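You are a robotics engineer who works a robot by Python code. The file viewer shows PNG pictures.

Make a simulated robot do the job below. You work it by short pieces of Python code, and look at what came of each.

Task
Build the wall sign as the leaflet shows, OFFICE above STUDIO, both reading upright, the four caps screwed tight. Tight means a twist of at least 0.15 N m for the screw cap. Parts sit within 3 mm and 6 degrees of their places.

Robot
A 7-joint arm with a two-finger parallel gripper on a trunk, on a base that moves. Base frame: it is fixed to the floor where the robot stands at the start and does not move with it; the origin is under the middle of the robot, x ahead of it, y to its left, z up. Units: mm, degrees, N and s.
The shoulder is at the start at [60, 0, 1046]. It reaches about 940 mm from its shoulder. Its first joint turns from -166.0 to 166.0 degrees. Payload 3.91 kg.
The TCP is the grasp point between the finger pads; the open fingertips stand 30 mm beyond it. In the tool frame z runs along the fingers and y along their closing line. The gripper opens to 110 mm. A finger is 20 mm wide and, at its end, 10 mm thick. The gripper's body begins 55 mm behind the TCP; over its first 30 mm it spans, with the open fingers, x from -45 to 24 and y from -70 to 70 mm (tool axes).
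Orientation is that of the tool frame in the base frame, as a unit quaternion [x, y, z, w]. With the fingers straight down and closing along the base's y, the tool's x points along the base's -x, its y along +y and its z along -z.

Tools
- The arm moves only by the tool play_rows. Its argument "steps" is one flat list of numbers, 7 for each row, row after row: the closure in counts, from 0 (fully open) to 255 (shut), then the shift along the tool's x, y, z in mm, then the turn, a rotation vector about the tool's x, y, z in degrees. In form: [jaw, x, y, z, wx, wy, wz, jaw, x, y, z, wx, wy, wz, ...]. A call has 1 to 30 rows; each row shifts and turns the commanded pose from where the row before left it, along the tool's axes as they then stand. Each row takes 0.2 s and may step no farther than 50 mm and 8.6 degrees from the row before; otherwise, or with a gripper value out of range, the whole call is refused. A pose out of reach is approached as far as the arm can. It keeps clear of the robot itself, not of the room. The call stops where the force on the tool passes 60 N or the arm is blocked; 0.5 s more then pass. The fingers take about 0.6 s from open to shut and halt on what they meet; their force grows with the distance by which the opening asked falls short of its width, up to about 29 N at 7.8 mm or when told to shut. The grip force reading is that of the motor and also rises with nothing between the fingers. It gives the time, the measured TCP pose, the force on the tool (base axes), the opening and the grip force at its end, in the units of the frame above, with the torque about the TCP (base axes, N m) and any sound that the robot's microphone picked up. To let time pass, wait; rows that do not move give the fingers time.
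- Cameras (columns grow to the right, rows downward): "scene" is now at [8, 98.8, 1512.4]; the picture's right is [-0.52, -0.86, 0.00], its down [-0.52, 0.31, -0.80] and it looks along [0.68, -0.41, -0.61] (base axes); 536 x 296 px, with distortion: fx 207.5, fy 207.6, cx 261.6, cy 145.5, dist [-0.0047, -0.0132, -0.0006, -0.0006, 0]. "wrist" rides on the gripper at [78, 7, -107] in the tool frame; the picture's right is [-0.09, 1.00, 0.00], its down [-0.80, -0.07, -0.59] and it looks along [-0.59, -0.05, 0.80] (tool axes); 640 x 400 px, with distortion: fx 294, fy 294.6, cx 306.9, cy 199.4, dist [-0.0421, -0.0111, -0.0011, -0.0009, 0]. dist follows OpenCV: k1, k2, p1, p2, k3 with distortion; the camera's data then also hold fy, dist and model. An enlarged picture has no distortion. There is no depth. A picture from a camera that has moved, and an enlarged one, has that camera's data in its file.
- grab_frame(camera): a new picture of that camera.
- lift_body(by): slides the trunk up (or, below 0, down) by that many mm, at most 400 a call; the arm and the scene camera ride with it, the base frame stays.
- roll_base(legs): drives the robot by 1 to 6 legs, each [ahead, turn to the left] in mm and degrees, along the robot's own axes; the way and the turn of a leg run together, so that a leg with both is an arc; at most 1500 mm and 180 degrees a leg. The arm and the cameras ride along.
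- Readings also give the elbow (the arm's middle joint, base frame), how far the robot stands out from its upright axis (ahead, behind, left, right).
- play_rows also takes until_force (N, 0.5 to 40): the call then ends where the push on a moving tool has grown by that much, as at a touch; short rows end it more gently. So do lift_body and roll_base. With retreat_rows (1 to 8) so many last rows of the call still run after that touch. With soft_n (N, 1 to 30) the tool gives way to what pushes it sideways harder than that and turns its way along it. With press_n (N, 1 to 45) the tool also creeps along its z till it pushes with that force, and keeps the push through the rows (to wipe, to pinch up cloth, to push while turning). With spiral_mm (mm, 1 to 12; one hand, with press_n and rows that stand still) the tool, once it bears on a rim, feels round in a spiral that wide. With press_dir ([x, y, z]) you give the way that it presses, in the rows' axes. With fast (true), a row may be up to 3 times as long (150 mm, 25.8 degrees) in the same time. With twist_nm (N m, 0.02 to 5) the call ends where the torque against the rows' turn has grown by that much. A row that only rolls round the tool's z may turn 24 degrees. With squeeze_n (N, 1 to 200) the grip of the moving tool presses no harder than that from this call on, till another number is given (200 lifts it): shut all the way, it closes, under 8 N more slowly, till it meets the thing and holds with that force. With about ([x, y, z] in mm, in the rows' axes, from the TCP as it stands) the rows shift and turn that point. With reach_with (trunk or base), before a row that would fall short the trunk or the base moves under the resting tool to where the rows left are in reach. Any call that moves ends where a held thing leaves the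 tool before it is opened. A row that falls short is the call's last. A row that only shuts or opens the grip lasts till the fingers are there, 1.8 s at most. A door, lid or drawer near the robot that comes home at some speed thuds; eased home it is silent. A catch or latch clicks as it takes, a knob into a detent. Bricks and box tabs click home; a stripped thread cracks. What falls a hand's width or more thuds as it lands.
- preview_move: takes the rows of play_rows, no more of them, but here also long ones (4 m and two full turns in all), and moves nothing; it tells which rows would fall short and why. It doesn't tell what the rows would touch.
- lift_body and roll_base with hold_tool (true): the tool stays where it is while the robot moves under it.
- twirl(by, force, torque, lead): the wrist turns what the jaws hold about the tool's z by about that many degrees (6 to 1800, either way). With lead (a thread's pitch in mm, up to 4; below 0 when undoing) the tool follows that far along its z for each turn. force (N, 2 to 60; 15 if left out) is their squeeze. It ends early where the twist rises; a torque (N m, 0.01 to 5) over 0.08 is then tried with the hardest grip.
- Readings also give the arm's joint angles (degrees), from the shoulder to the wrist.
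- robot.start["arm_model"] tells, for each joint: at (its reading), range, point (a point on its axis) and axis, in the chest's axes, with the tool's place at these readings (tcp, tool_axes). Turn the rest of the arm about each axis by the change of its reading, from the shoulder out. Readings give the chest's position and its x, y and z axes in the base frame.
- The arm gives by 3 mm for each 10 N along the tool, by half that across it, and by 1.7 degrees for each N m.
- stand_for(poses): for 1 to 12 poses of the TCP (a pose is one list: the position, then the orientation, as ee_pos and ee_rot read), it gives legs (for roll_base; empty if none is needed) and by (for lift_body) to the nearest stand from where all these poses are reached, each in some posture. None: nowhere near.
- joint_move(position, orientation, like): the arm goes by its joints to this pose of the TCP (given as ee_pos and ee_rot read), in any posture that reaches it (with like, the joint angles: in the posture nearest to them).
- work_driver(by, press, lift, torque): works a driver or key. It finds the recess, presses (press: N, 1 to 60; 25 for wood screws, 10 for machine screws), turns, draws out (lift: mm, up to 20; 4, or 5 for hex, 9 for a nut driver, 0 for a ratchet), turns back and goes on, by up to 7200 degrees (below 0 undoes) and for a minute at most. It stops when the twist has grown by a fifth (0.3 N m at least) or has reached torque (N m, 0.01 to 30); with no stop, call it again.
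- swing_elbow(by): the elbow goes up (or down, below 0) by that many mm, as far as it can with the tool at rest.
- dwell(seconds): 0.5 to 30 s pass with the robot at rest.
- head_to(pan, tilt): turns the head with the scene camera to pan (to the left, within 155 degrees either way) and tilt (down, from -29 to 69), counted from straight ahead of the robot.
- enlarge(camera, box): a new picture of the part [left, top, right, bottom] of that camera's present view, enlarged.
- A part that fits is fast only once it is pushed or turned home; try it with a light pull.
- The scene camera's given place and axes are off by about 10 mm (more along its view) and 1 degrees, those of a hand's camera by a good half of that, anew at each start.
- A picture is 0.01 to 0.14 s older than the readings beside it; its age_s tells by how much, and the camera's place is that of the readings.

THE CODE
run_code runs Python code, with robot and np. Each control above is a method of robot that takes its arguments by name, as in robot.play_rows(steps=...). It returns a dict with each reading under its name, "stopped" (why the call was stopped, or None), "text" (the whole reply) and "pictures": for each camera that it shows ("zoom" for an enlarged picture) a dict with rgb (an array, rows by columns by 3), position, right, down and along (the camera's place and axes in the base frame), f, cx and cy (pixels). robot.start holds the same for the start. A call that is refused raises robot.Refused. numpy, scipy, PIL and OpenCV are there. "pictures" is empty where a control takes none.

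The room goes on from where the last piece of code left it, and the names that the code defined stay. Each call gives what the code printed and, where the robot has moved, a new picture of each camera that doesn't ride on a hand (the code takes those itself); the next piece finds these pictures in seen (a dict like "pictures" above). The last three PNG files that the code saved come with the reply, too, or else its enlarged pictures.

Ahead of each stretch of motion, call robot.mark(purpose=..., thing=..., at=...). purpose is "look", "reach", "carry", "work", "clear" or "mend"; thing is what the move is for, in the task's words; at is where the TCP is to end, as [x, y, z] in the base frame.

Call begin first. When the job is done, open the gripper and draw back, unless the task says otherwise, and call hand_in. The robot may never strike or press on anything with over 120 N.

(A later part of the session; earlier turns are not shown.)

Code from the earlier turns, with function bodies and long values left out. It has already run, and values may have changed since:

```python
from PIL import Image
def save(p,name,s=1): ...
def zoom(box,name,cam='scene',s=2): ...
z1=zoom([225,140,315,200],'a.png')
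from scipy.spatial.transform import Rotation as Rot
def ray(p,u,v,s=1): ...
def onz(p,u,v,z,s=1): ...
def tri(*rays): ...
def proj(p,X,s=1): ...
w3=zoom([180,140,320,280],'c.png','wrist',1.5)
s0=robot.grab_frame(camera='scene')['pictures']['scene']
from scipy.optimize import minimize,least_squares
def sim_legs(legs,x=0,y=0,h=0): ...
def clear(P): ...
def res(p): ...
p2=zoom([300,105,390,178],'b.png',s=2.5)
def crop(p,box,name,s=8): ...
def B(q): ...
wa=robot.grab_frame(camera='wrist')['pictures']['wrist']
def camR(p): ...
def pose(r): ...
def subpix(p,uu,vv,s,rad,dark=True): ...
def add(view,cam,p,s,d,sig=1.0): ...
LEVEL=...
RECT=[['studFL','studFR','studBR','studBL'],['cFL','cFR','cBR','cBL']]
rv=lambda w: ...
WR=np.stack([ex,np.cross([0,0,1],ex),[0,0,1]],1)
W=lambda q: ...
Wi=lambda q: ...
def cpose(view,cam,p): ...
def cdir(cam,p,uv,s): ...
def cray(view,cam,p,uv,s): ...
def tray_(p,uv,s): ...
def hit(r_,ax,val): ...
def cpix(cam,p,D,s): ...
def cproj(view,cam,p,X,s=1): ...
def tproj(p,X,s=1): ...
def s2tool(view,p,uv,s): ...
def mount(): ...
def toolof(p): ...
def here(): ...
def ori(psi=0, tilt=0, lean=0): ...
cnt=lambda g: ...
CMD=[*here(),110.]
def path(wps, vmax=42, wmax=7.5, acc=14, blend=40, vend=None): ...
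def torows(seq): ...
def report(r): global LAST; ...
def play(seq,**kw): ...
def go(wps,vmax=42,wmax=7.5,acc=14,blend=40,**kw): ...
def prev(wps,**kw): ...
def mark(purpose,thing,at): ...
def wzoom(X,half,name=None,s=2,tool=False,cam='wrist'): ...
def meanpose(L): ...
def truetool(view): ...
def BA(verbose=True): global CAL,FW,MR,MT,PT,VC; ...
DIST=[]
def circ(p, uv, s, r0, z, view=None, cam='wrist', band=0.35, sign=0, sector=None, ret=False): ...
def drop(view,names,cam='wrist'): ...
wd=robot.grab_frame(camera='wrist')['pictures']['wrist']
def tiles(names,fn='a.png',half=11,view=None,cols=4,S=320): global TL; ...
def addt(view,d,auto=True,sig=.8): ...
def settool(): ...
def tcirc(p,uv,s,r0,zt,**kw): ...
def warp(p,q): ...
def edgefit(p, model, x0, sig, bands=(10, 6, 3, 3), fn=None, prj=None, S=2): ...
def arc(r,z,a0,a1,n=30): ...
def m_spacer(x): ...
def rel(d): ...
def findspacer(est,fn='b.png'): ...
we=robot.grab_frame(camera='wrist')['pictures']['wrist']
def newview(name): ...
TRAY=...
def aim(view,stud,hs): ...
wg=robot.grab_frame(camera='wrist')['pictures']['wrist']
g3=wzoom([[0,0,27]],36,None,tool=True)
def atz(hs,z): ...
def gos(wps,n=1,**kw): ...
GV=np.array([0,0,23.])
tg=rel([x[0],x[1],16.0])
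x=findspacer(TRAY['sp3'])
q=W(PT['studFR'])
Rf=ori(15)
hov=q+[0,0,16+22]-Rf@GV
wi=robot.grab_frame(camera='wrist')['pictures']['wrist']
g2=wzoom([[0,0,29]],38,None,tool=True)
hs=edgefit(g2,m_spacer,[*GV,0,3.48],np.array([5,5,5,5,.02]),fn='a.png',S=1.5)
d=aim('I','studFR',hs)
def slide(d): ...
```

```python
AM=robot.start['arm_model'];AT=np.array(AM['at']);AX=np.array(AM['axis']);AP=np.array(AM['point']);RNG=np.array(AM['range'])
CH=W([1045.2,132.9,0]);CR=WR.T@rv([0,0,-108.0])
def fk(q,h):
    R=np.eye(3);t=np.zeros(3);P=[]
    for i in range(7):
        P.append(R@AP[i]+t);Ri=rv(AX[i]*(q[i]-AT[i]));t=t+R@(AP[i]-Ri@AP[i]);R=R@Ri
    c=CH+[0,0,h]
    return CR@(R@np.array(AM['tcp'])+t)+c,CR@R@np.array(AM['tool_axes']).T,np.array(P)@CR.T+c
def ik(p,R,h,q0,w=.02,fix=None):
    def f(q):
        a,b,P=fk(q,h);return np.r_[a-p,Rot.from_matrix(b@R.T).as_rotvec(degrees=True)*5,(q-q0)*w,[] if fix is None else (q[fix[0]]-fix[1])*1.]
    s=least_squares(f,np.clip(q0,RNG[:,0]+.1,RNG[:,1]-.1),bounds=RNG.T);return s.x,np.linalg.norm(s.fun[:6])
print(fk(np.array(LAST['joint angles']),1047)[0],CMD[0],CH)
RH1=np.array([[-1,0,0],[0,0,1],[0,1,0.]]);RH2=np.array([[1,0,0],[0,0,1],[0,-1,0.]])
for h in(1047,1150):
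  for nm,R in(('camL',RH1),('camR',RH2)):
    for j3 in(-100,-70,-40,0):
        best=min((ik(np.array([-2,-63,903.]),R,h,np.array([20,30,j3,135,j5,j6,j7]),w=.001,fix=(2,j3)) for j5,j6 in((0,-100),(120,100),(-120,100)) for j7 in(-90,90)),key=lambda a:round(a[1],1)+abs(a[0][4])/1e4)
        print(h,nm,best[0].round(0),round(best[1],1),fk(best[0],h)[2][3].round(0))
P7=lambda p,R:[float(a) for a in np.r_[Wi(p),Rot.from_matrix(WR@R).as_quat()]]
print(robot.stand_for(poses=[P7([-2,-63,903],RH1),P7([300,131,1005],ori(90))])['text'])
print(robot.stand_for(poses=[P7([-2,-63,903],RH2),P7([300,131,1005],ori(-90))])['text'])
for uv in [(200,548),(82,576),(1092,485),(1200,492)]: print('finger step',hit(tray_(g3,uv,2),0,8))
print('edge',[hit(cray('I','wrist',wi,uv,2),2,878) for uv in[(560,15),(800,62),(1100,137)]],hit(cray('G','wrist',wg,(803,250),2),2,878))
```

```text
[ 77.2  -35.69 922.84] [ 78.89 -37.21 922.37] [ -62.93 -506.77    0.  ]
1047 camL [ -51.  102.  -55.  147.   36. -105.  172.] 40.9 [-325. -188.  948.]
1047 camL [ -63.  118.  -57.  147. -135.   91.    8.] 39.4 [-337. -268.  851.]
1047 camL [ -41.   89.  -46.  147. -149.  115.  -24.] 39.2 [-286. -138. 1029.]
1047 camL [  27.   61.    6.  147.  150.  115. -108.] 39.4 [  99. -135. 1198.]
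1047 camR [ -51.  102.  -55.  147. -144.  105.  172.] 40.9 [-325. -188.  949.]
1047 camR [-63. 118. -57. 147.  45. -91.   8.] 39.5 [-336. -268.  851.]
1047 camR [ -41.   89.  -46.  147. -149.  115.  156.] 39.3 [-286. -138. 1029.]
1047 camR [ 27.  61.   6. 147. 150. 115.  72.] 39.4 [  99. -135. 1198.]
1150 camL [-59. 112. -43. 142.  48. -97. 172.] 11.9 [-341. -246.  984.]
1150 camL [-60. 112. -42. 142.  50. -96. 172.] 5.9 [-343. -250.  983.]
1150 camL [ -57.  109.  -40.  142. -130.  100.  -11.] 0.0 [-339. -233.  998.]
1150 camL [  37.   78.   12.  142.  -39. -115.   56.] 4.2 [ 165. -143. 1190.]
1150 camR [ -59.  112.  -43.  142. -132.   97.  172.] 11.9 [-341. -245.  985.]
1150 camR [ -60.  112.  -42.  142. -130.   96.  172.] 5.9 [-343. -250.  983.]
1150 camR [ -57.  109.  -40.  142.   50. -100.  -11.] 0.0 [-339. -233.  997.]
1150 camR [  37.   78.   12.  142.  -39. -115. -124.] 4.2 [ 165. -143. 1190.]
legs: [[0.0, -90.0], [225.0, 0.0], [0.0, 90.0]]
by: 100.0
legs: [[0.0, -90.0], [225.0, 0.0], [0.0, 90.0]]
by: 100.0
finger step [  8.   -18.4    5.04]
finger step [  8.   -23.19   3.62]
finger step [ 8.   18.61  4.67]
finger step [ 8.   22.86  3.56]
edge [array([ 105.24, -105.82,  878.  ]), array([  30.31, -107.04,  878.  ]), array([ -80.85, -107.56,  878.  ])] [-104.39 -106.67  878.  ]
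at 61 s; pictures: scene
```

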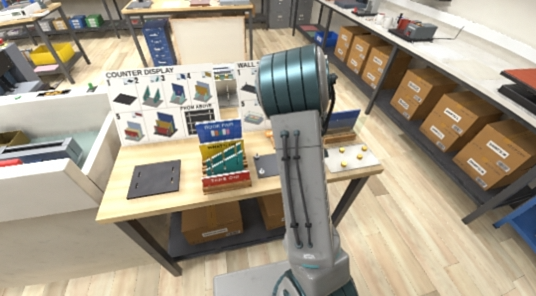

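```python
def pv(seq): print(robot.preview_move(steps=sum(torows([(np.array(a,float),b,0) for a,b in seq]),[]))['text'])
pv([([78,-37,1100],ori(90)),([-2,-20,1050],RH2),([-2,-63,903],RH2)])
for y in(-63,-33,-3,37,77):
    print(y,robot.stand_for(poses=[P7([-2,y,903],RH2),P7([-2,y-28,903],RH2),P7([-2,y,940],RH2)])['text'].replace('\n',' '))
    pv([([78,-37,1100],ori(90)),([-2,y+40,1050],RH2),([-2,y,940],RH2),([-2,y,903],RH2),([-2,y-28,903],RH2)])
for dx in(-225,-300):
    print(dx);pv([([78,-37,1100],ori(90)),([-2+dx,-20,950],RH2),([-2+dx,-63,840],RH2),([-2+dx,-63,803],RH2),([-2+dx,-91,803],RH2)])
for dy in(0,30,60,100):
    print('up',dy);pv([([78,-37,1100],ori(90)),([-2,-20+dy,950],RH2),([-2,-63+dy,830],RH2),([-2,-63+dy,793],RH2),([-2,-91+dy,793],RH2)])
```

```text
would fall short: row 2, 3 (row 2: joint 4 at its end (1 is at the shoulder); short by 31.0 mm and 29.0 degrees; the last pose is in reach with the trunk moved by 100.0 mm; with reach_with the robot looks for a place from which the rows are in reach)
-63 legs: [[0.0, -45.0], [-106.1, 0.0], [0.0, 45.0]] by: 0.0
would fall short: row 2, 3, 4, 5 (row 2: joint 4 at its end (1 is at the shoulder); short by 31.0 mm and 30.0 degrees; the last pose is in reach with the trunk moved by 100.0 mm; with reach_with the robot looks for a place from which the rows are in reach)
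-33 legs: [] by: 100.0
would fall short: row 2, 3, 4, 5 (row 2: joint 4 at its end (1 is at the shoulder); short by 25.0 mm and 22.0 degrees; the last pose is in reach with the trunk moved by 100.0 mm; with reach_with the robot looks for a place from which the rows are in reach)
-3 legs: [] by: 100.0
would fall short: row 3, 4, 5 (row 3: joint 4 at its end (1 is at the shoulder); short by 97.0 mm and 0.0 degrees; the last pose is in reach with the trunk moved by 50.0 mm; with reach_with the robot looks for a place from which the rows are in reach)
37 legs: [] by: 0.0
every row is in reach
77 legs: [] by: 0.0
every row is in reach
-225
would fall short: row 2, 3, 4, 5 (row 2: joint 4 at its end (1 is at the shoulder); short by 147.0 mm and 40.0 degrees; the last pose is in reach with the trunk moved by 50.0 mm; with reach_with the robot looks for a place from which the rows are in reach)
-300
would fall short: row 2, 3 (row 2: joint 4 at its end (1 is at the shoulder); short by 159.0 mm and 36.0 degrees; another posture of the arm reaches the last pose; with reach_with the robot looks for a place from which the rows are in reach)
up 0
would fall short: row 2, 3, 4, 5 (row 2: joint 4 at its end (1 is at the shoulder); short by 67.0 mm and 36.0 degrees; another posture of the arm reaches the last pose; with reach_with the robot looks for a place from which the rows are in reach)
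up 30
would fall short: row 2, 3, 4, 5 (row 2: joint 4 at its end (1 is at the shoulder); short by 58.0 mm and 30.0 degrees; another posture of the arm reaches the last pose; with reach_with the robot looks for a place from which the rows are in reach)
up 60
every row is in reach
up 100
every row is in reach
at 61 s; pictures: scene
```

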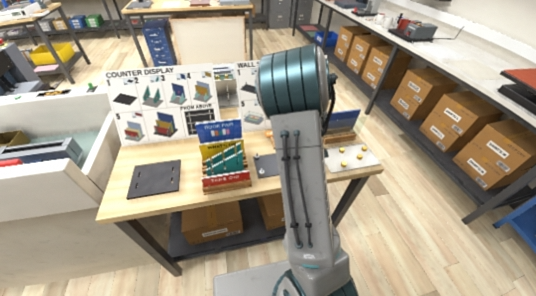

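```python
print('green corner',tri(cray('0','scene',s0,(147,400),2.5),cray('0','wrist',wa,(578,331),1)))
print('green foot',tri(cray('0','scene',s0,(290,620),2.5),cray('0','wrist',wa,(543,93),1)))
def cr(x,y): return (x/4-.375,80+y/4-.375)
print('panel TL front',tri(cray('A','scene',p2,(420,102),2.5),cray('D','wrist',wd,cr(163,907),1)))
print('panel TL back',tri(cray('A','scene',p2,(412,92),2.5),cray('D','wrist',wd,cr(175,937),1)))
print('panel BL front',tri(cray('A','scene',p2,(369,296),2.5),cray('D','wrist',wd,cr(517,438),1)))
print('hole TL',tri(cray('A','scene',p2,(445,124),2.5),cray('D','wrist',wd,cr(121,801),1)))
print('hole BL',tri(cray('A','scene',p2,(405,269),2.5),cray('D','wrist',wd,cr(403,467),1)))
print('panel TR front',tri(cray('0','scene',z1,(832,228),2),cray('A','scene',p2,(828,50),2.5),cray('0','wrist',w3,(361,296),1.5)))
print('panel TR back',tri(cray('0','scene',z1,(849,225),2),cray('A','scene',p2,(822,41),2.5),cray('0','wrist',w3,(330,292),1.5)))
print('panel BR front',tri(cray('0','scene',z1,(799,418),2),cray('0','wrist',w3,(439,82),1.5)))
print('cover BL',tri(cray('A','scene',p2,(412,366),2.5),cray('D','wrist',wd,cr(500,228),1)))
print('cover TL',tri(cray('A','scene',p2,(470,168),2.5),cray('D','wrist',wd,cr(42,683),1)))
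print('cover BR',tri(cray('0','scene',z1,(690,433),2),cray('0','wrist',w3,(581,111),1.5)))
sr=zoom([305,103,370,150],'a.png',s=2.5)
crop(wi,(0,180,170,400),'b.png',4)
wj=robot.grab_frame(camera='wrist')['pictures']['wrist'];save(wj,'c.png',1.5)
```

```text
green corner (array([ -82.58, -985.27,  794.88]), [14.574629482967262, 14.574629482967133])
green foot (array([ 494.82, -507.59,  707.68]), [104.98360219726173, 104.98360219726158])
panel TL front (array([206.58, 133.24, 992.33]), [0.1522532432344536, 0.15225324323456488])
panel TL back (array([205.49, 138.85, 993.48]), [0.1533130119977713, 0.15331301199774436])
panel BL front (array([199.74, 120.78, 894.75]), [0.18887656083756743, 0.18887656083757218])
hole TL (array([223.09, 135.44, 976.49]), [0.24832033588240854, 0.24832033588249733])
hole BL (array([215.44, 123.12, 906.32]), [0.2352783433448409, 0.23527834334490605])
panel TR front (array([393.4 , 129.35, 995.28]), [0.44389517204935225, 0.39084330066466044, 0.6194911046219127])
panel TR back (array([393.96, 136.21, 995.8 ]), [0.356989446565002, 0.331345660612677, 0.3693544390487382])
panel BR front (array([396.37, 128.09, 890.04]), [0.5658658341126175, 0.5658658341126378])
cover BL (array([199.32,  74.66, 895.15]), [0.7066135264387615, 0.7066135264387163])
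cover TL (array([210.46,  90.91, 990.04]), [0.15770583996792698, 0.1577058399679317])
cover BR (array([392.16,  82.14, 886.47]), [0.40378535210131056, 0.40378535210126415])
at 61 s; pictures: a.png, b.png, c.png
```

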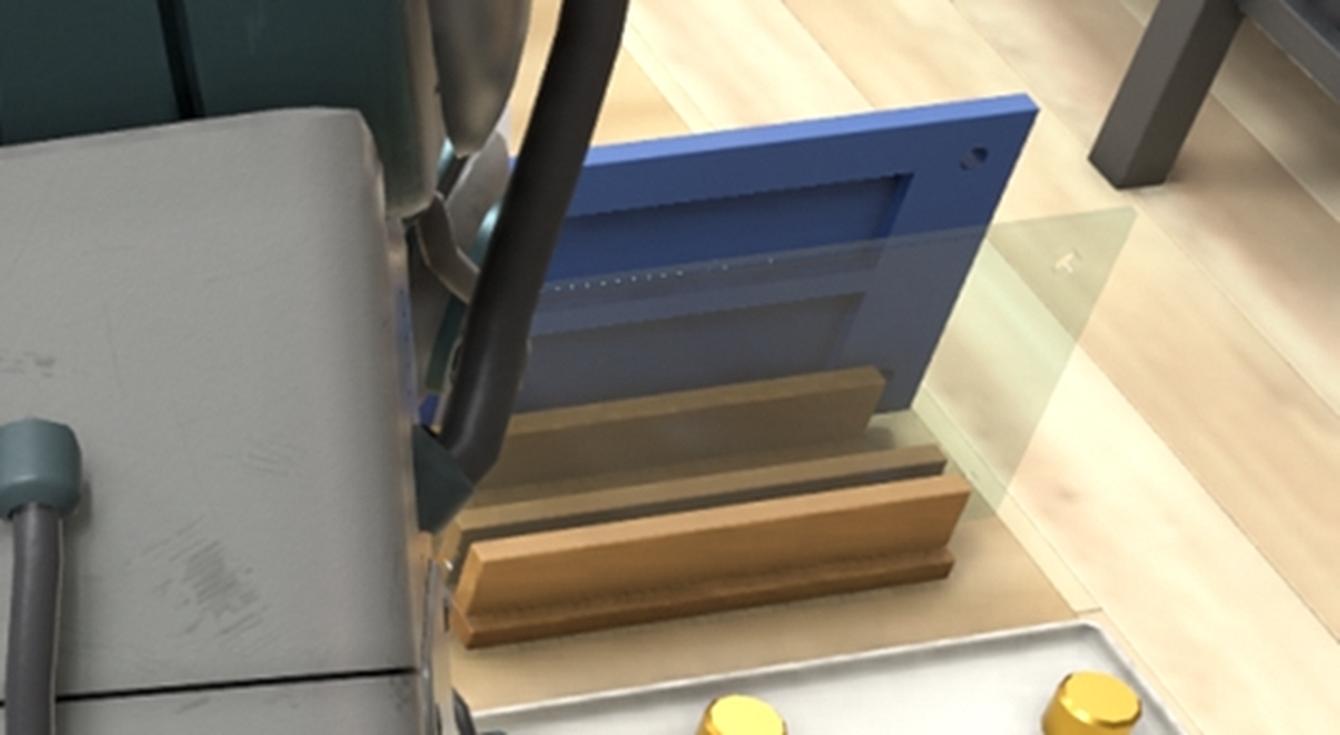

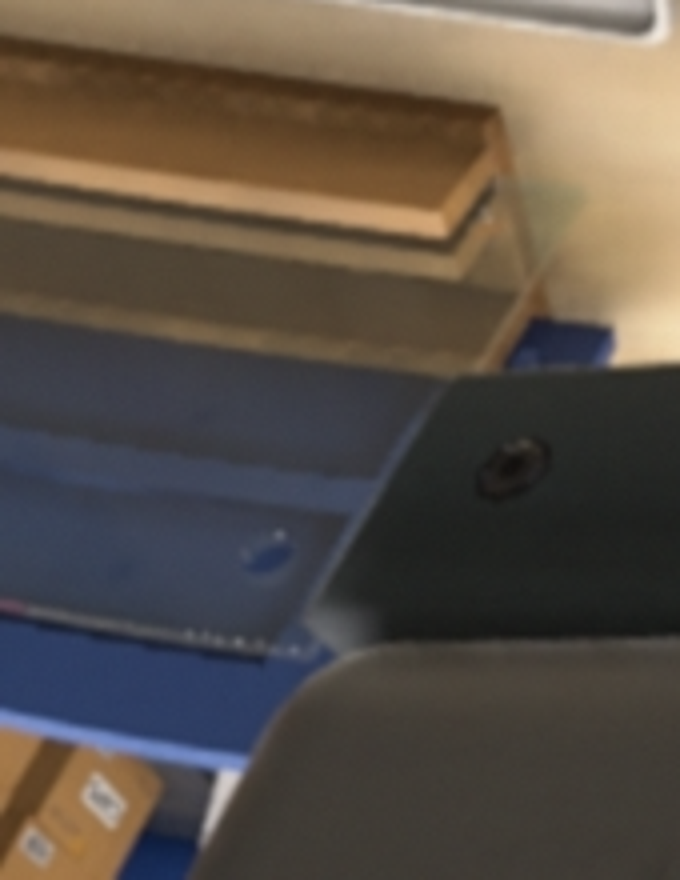

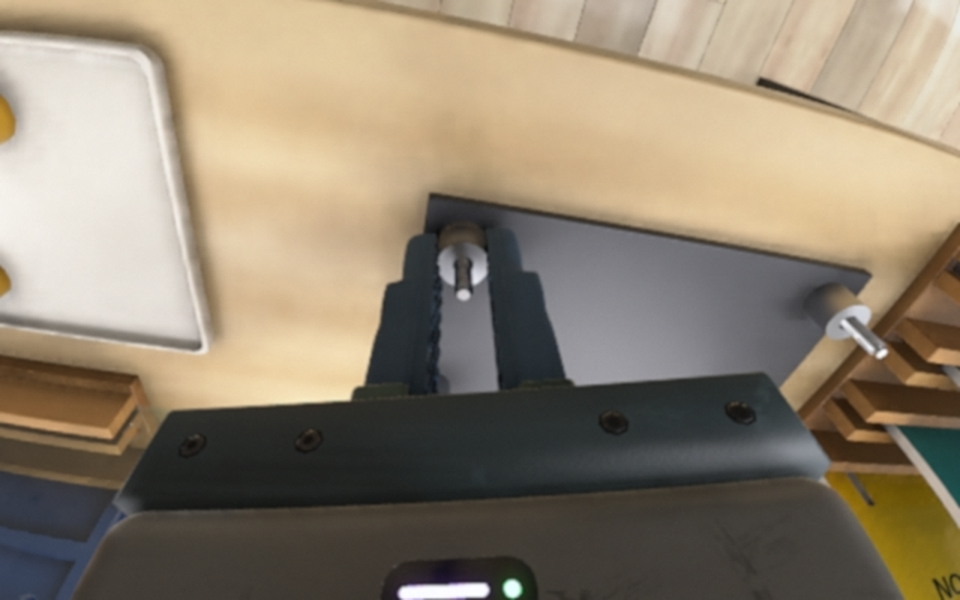

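```python
CMD[0]=CMD[0]+[-1,0,-1.4];CMD[1]=rv([0,.1,.15])@CMD[1]
mark('clear','spacer',CMD[0]+[0,0,45])
play([(CMD[0],CMD[1],28)])
mark('reach','blue panel',[299,132.5,1004])
r=gos([(CMD[0]+[0,0,80],CMD[1],28,45),(np.array([190,40,1075]),ori(-15),28,50),(np.array([272,100,1078]),ori(-45),28)],acc=12)
newview('J')
wj=robot.grab_frame(camera='wrist')['pictures']['wrist'];save(wj,'a.png',2)
wj1=wzoom([[204,129,995],[394,129,995],[204,129,885],[394,129,885]],10,'b.png')
```

```text
t 61.5 at [ 77.93 -35.68 921.1 ] ee [ 77.87 -36.83 921.8 ] err [0.04 1.53 0.13] [-0.01 -0.04 -0.12] 
  F [-0.14 -0.57 -0.5 ] T [-0.02 -0.01  0.01] gap 28.5 grip 0.2 J [-13.6, 29.0, -38.5, 118.0, 26.8, 42.0, -57.8] elb [ -86.91 -238.82 1364.2 ] chest 1046.9
   None ['mean force: [-0.49, 0.18, 1.4]', "joints allow a turn about the tool's z of: [260.0, -190.0]"]
t 64.8 at [ 273.44   99.18 1078.94] ee [ 273.91   98.63 1079.3 ] err [ 1.44 -0.82  0.94] [-0.07  0.19  0.28] 
  F [-1.13  0.28  0.5 ] T [-0.   -0.02 -0.04] gap 28.5 grip 0.1 J [10.2, 50.9, -49.1, 53.9, 36.0, 88.0, -3.9] elb [  26.59 -150.15 1268.7 ] chest 1046.7
   None ["joints allow a turn about the tool's z of: [180.0, -180.0]"]
at 65 s; pictures: scene, a.png, b.png
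```

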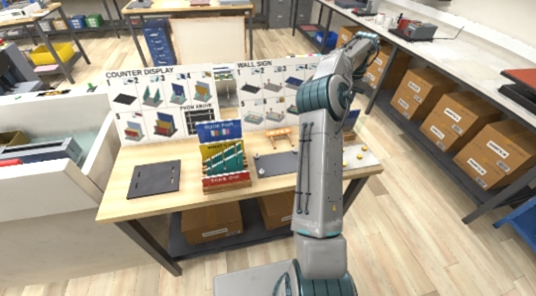

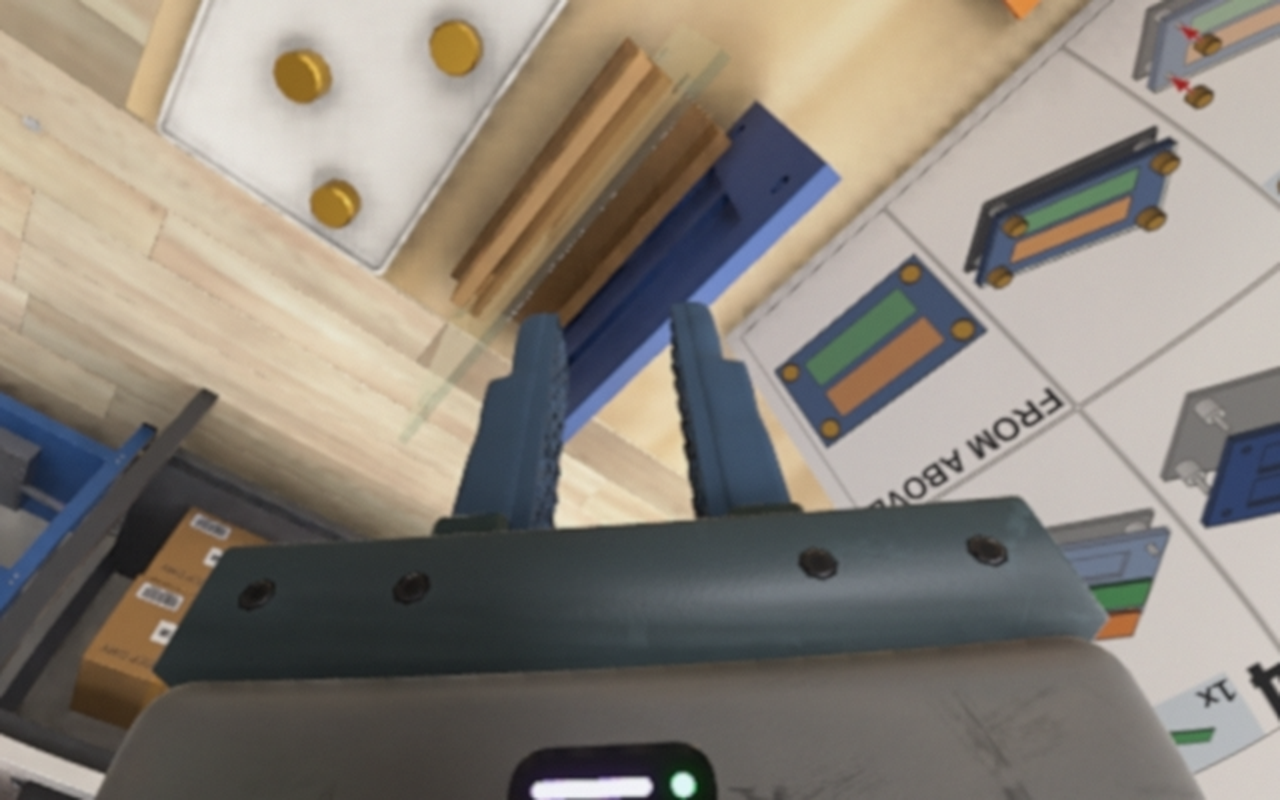

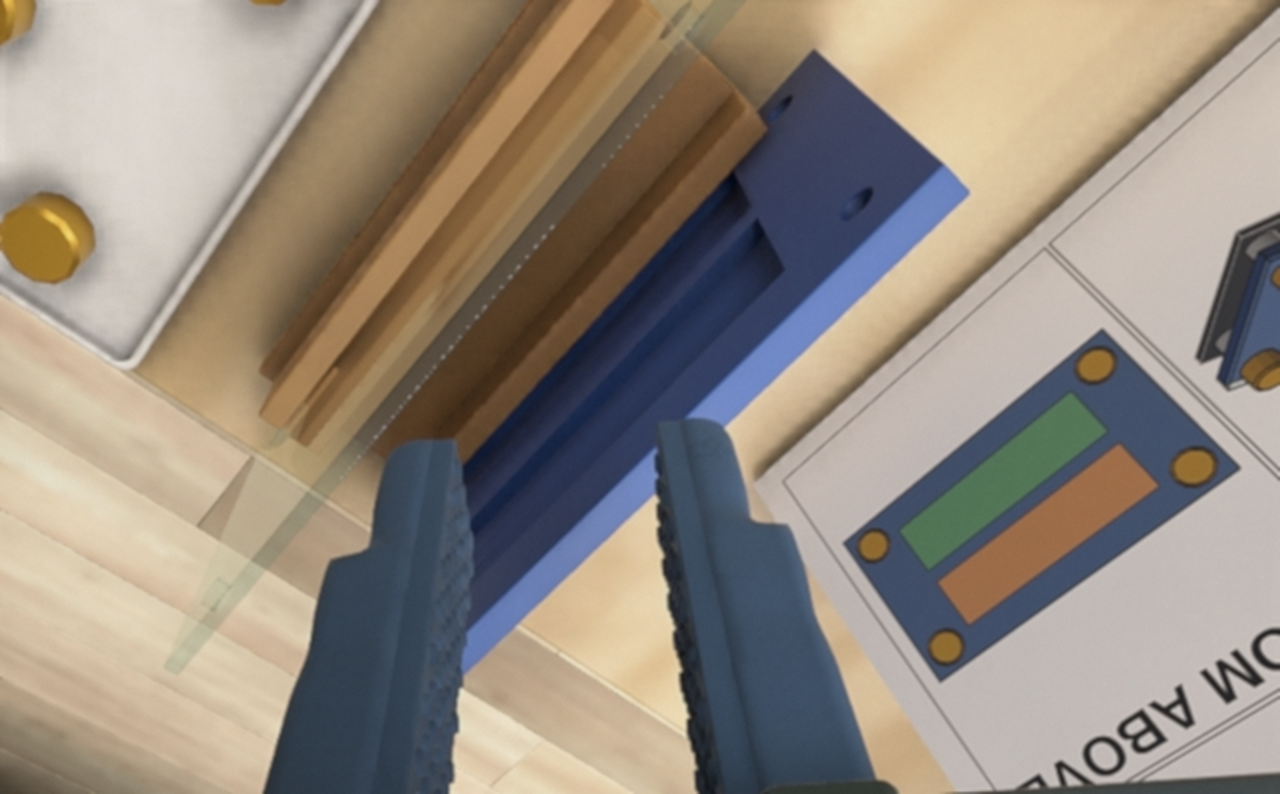

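```python
add('J','wrist',wj1,2,{'pTL':(945,166),'pTLb':(971,193),'pBL':(814,49),'phTL':(857,204),'phBL':(780,109),'kTR':(169,671),'rFR':(260,372),'r1R':(259,414)},.8)
add('J','wrist',wj,2,{'kTL':(727,57),'kBL':(679,24)},.5)
add('A','scene',p2,2.5,{'pTL':(420,102),'pTLb':(412,92),'pBL':(369,296),'phTL':(445,124),'phBL':(405,269),'pTR':(828,50),'pTRb':(822,41),'phTR':(787,82),'kBL':(412,366),'kTL':(470,168)},1)
add('A','scene',sr,2.5,{'kTR':(1137,208),'rFR':(953,562),'r1R':(970,492)},1.5)
add('D','wrist',wd,1,{'pTL':cr(163,907),'pTLb':cr(175,937),'pBL':cr(517,438),'phTL':cr(121,801),'phBL':cr(403,467),'kBL':cr(500,228),'kTL':cr(42,683)},.6)
add('0','scene',z1,2,{'pTR':(832,228),'pTRb':(849,225),'pBR':(799,418),'kBR':(690,433)},1)
add('0','wrist',w3,1.5,{'pTR':(361,296),'pTRb':(330,292),'pBR':(439,82),'kBR':(581,111)},1)
for vw,p,d in(('E',we,dict(cap3b=(460,312),cap2b=(173,170),cap1b=(112,312))),('J',wj,dict(cap3b=(452,49),cap2b=(296,77),cap1b=(331,206))),('I',wi,dict(cap4b=(83,112),cap3b=(67,305)))):
    add(vw,'wrist',p,2,{n:circ(p,uv,2,9.25,895.6,view=vw,sign=0,band=.12) for n,uv in d.items()},.8)
add('E','wrist',we,2,{'cBR':(1024,345),'studBR':(1144,388)},.5)
LEVEL+= [['pTL','pTLb','pTR','pTRb','kTL','kTR'],['pBL','pBR','kBL','kBR']];LEVEL[1]+=['cap1b','cap2b','cap3b','cap4b']
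RECT+=[['pBL','pBR','pTR','pTL'],['kBL','kBR','kTR','kTL']]
DIST+=[('pTL','pTR',190,.4),('pTL','pBL',110,.4),('kTL','kTR',190,.4),('kTL','kBL',110,.4),('phTL','phBL',80,.4)]
BA(False)
for n in PT:
    if n[0] in 'pkr' or n.startswith(('cap','stud')): print(n,W(PT[n]))
print(truetool('J')[0]-CMD[0],Rot.from_matrix(truetool('J')[1]@CMD[1].T).as_rotvec(degrees=True))
yf=W(PT['pTL'])[1]
for uv in[(784,268),(757,219),(750,206)]: print('pocket',hit(cray('J','wrist',wj1,uv,2),1,yf))
for uv in[(914,173),(866,291),(974,158),(1040,109)]: print('pocket',hit(cray('A','scene',sr,uv,2.5),1,yf))
for uv in[(467,629),(466,673),(945,166),(971,193)]: print('top',hit(cray('J','wrist',wj1,uv,2),2,PT['pTL'][2]))
wj2=zoom([330,30,436,120],'a.png','wrist')
```

```text
circ [460 312] [459.51 313.04] r 9.38 mad 0.14 [276.15  11.63 895.6 ]
  circ [173 170] [173.71 173.13] r 9.32 mad 0.15 [330.49 -36.98 895.6 ]
  circ [112 312] [112.47 315.74] r 9.49 mad 0.32 [375.48   1.23 895.6 ]
  circ [452  49] [455.76  47.78] r 11.17 mad 0.26 [274.33  12.15 895.6 ]
  circ [296  77] [297.5   77.38] r 10.57 mad 0.23 [328.75 -36.62 895.6 ]
  circ [331 206] [331.7  207.36] r 10.76 mad 0.24 [373.7    1.21 895.6 ]
  circ [ 83 112] [ 86.03 114.93] r 10.68 mad 0.18 [244.38 -60.06 895.6 ]
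  circ [ 67 305] [ 62.87 306.06] r 9.62 mad 0.37 [275.15  11.26 895.6 ]
big ('J', 'wrist', 'kBL') [ 3.71 -0.66]
cap1 [369.74  -1.23 895.13]
cap1b [374.67   1.46 895.09]
cap2 [324.58 -39.23 895.04]
cap2b [329.68 -36.62 895.08]
cap3 [270.36   9.77 895.07]
cap3b [275.36  11.94 895.09]
cap4 [240.86 -61.81 895.08]
kBL [204.79  81.74 885.26]
kBR [394.3   81.49 885.26]
kTL [204.79  83.78 995.13]
kTR [394.33  83.5  995.1 ]
pBL [204.61 129.55 885.22]
pBR [394.65 128.98 885.3 ]
pTL [204.54 129.91 994.96]
pTLb [204.44 137.   995.06]
pTR [394.6  129.34 995.05]
pTRb [394.62 136.76 995.06]
phBL [219.67 129.05 900.73]
phTL [219.09 129.22 980.72]
r1R [374.93  73.44 904.61]
rFR [375.57  68.51 881.67]
studBL [-82.53  42.06 917.39]
studBR [ 77.86  42.01 917.35]
studFL [-82.57 -37.98 917.41]
studFR [ 77.77 -38.07 917.39]
[ 0.55 -0.07  0.29] [-0.15  0.09  0.34]
pocket [237.03 129.91 975.6 ]
pocket [237.36 129.91 943.28]
pocket [237.42 129.91 933.42]
pocket [363.21 129.91 976.8 ]
pocket [363.28 129.91 934.68]
pocket [380.79 129.91 979.44]
pocket [395.51 129.91 994.04]
top [338.94 129.34 994.96]
top [349.69 137.33 994.96]
top [204.48 129.98 994.96]
top [204.33 137.18 994.96]
at 65 s; pictures: a.png
```

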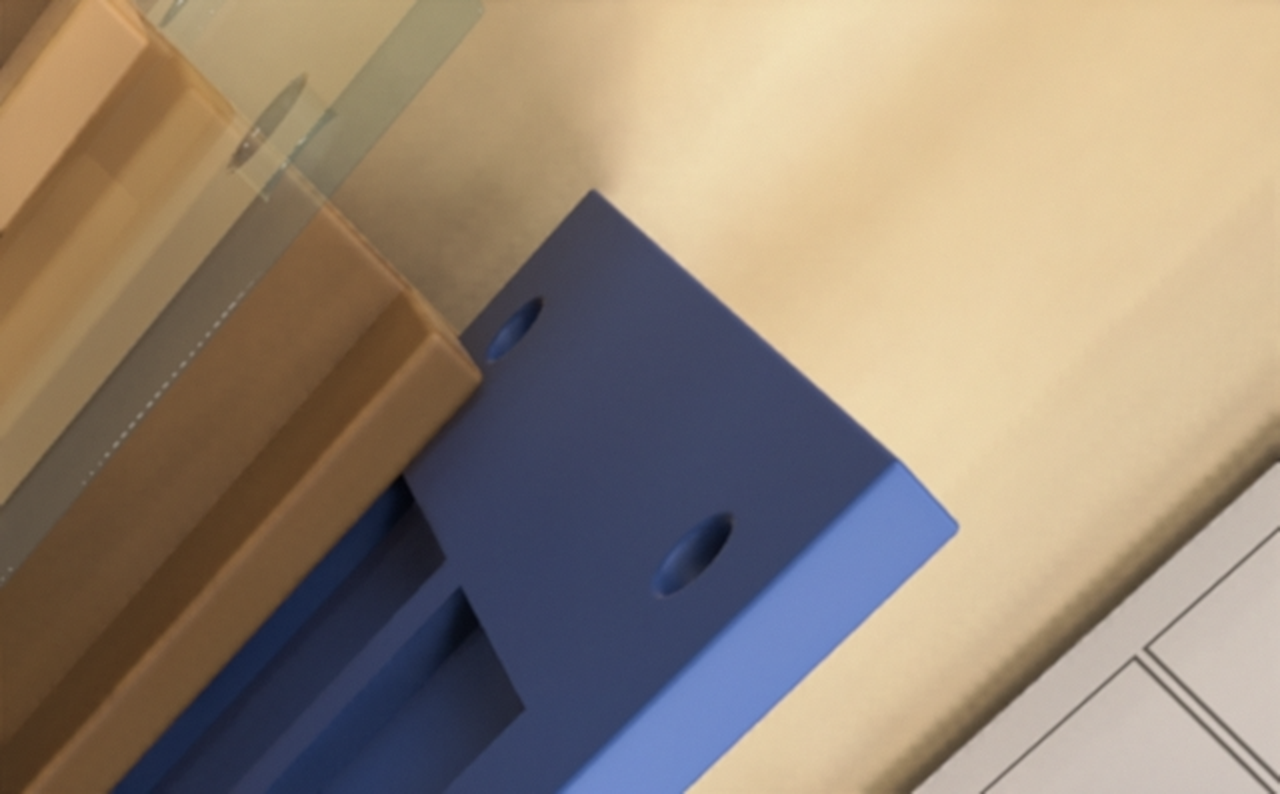

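```python
for uv in[(657,594),(731,517),(662,560),(716,568),(524,708),(462,586),(444,560),(476,626)]: print(hit(cray('J','wrist',wj2,uv,2),1,129.4))
def sync(view,wp=.7,wr=.7):
    t,R=truetool(view);CMD[0]=CMD[0]+wp*(t-CMD[0]);CMD[1]=rv(wr*Rot.from_matrix(R@CMD[1].T).as_rotvec(degrees=True))@CMD[1]
sync('J',.7,.5)
tg=np.array([299.55,133.3,1003.6]);Rp=ori(-90)
r=gos([(tg+[0,0,48],Rp,28,14),(tg,Rp,28)],acc=10)
newview('K')
wk=robot.grab_frame(camera='wrist')['pictures']['wrist'];save(wk,'a.png',2)
tiles(['kBR','rFR','r1R','cap1b','cap2b','corner'],'b.png',view='K')
```

```text
[223.15 129.4  980.87]
[215.32 129.4  980.44]
[221.32 129.4  976.44]
[218.51 129.4  985.71]
[236.93 129.4  977.85]
[236.84 129.4  944.91]
[237.23 129.4  935.73]
[237.39 129.4  955.37]
t 67.6 at [ 299.23  133.71 1003.91] ee [ 297.7   132.94 1004.1 ] err [-0.32  0.41  0.31] [ 0.11  0.06 -0.19] 
  F [ 0.19  0.06 -0.2 ] T [0.   0.02 0.01] gap 28.5 grip 0.0 J [13.6, 62.4, -52.6, 45.2, 45.0, 86.8, 41.6] elb [  55.45 -121.39 1202.1 ] chest 1046.6
   None ["joints allow a turn about the tool's z of: [130.0, -230.0]"]
at 68 s; pictures: scene, a.png, b.png
```

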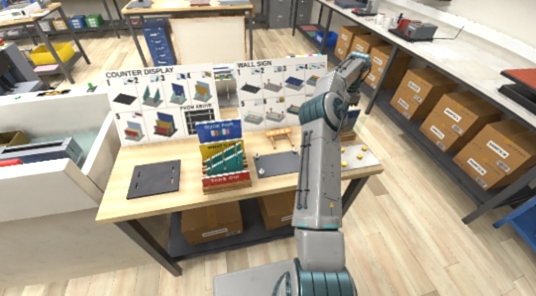

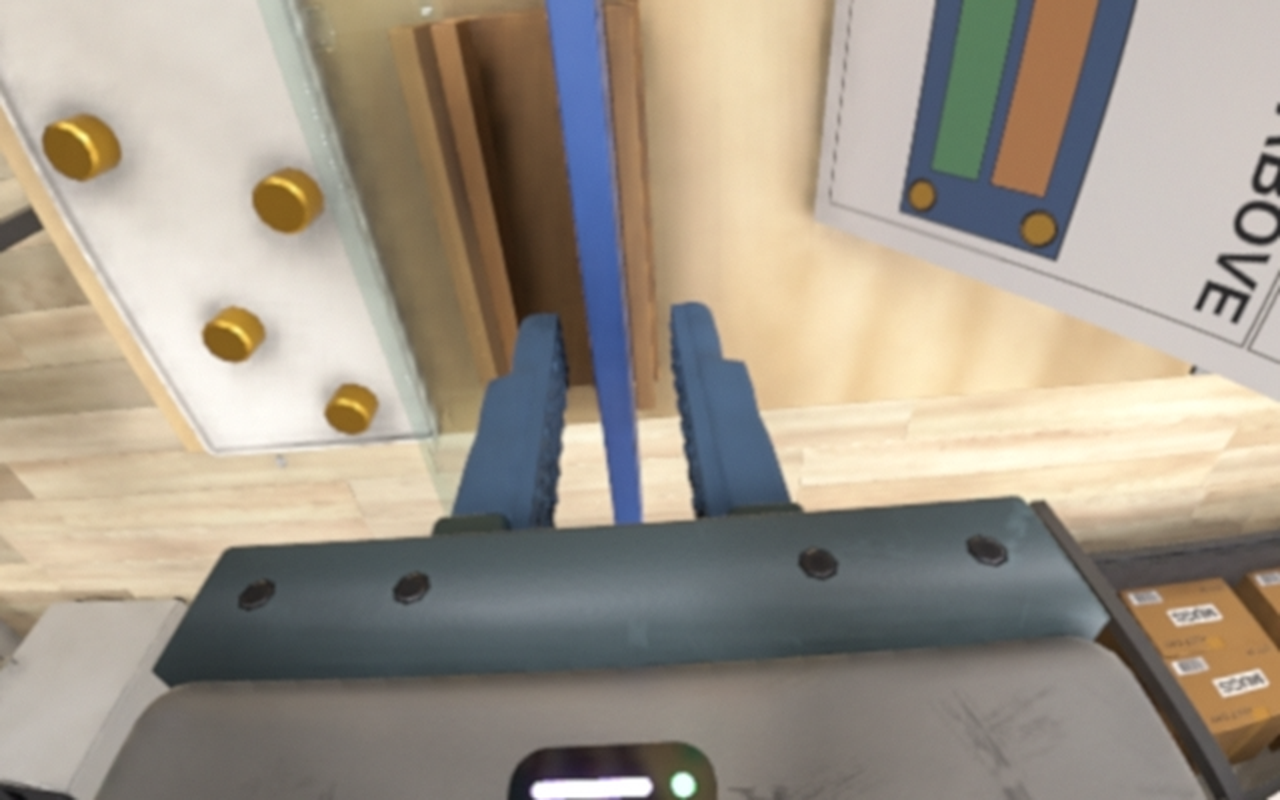

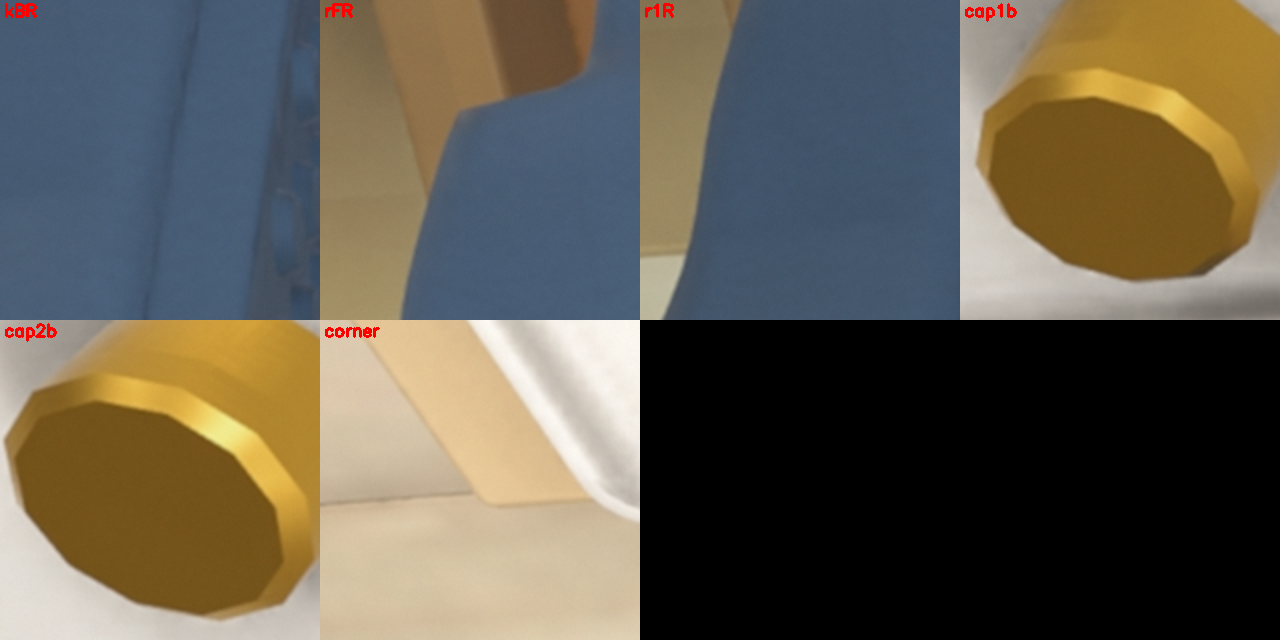

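```python
wk1=zoom([395,60,545,140],'a.png','wrist')
wk2=zoom([10,45,200,225],'b.png','wrist')
wk3=zoom([180,0,330,80],'c.png','wrist')
wk4=zoom([270,175,360,268],None or 'd.png','wrist')
crop(wj,(290,5,390,85),'e.png',10)
Image.open('a.png').save('a.png');Image.open('c.png').save('c.png')
```

```text
at 68 s; pictures: e.png, a.png, c.png
```

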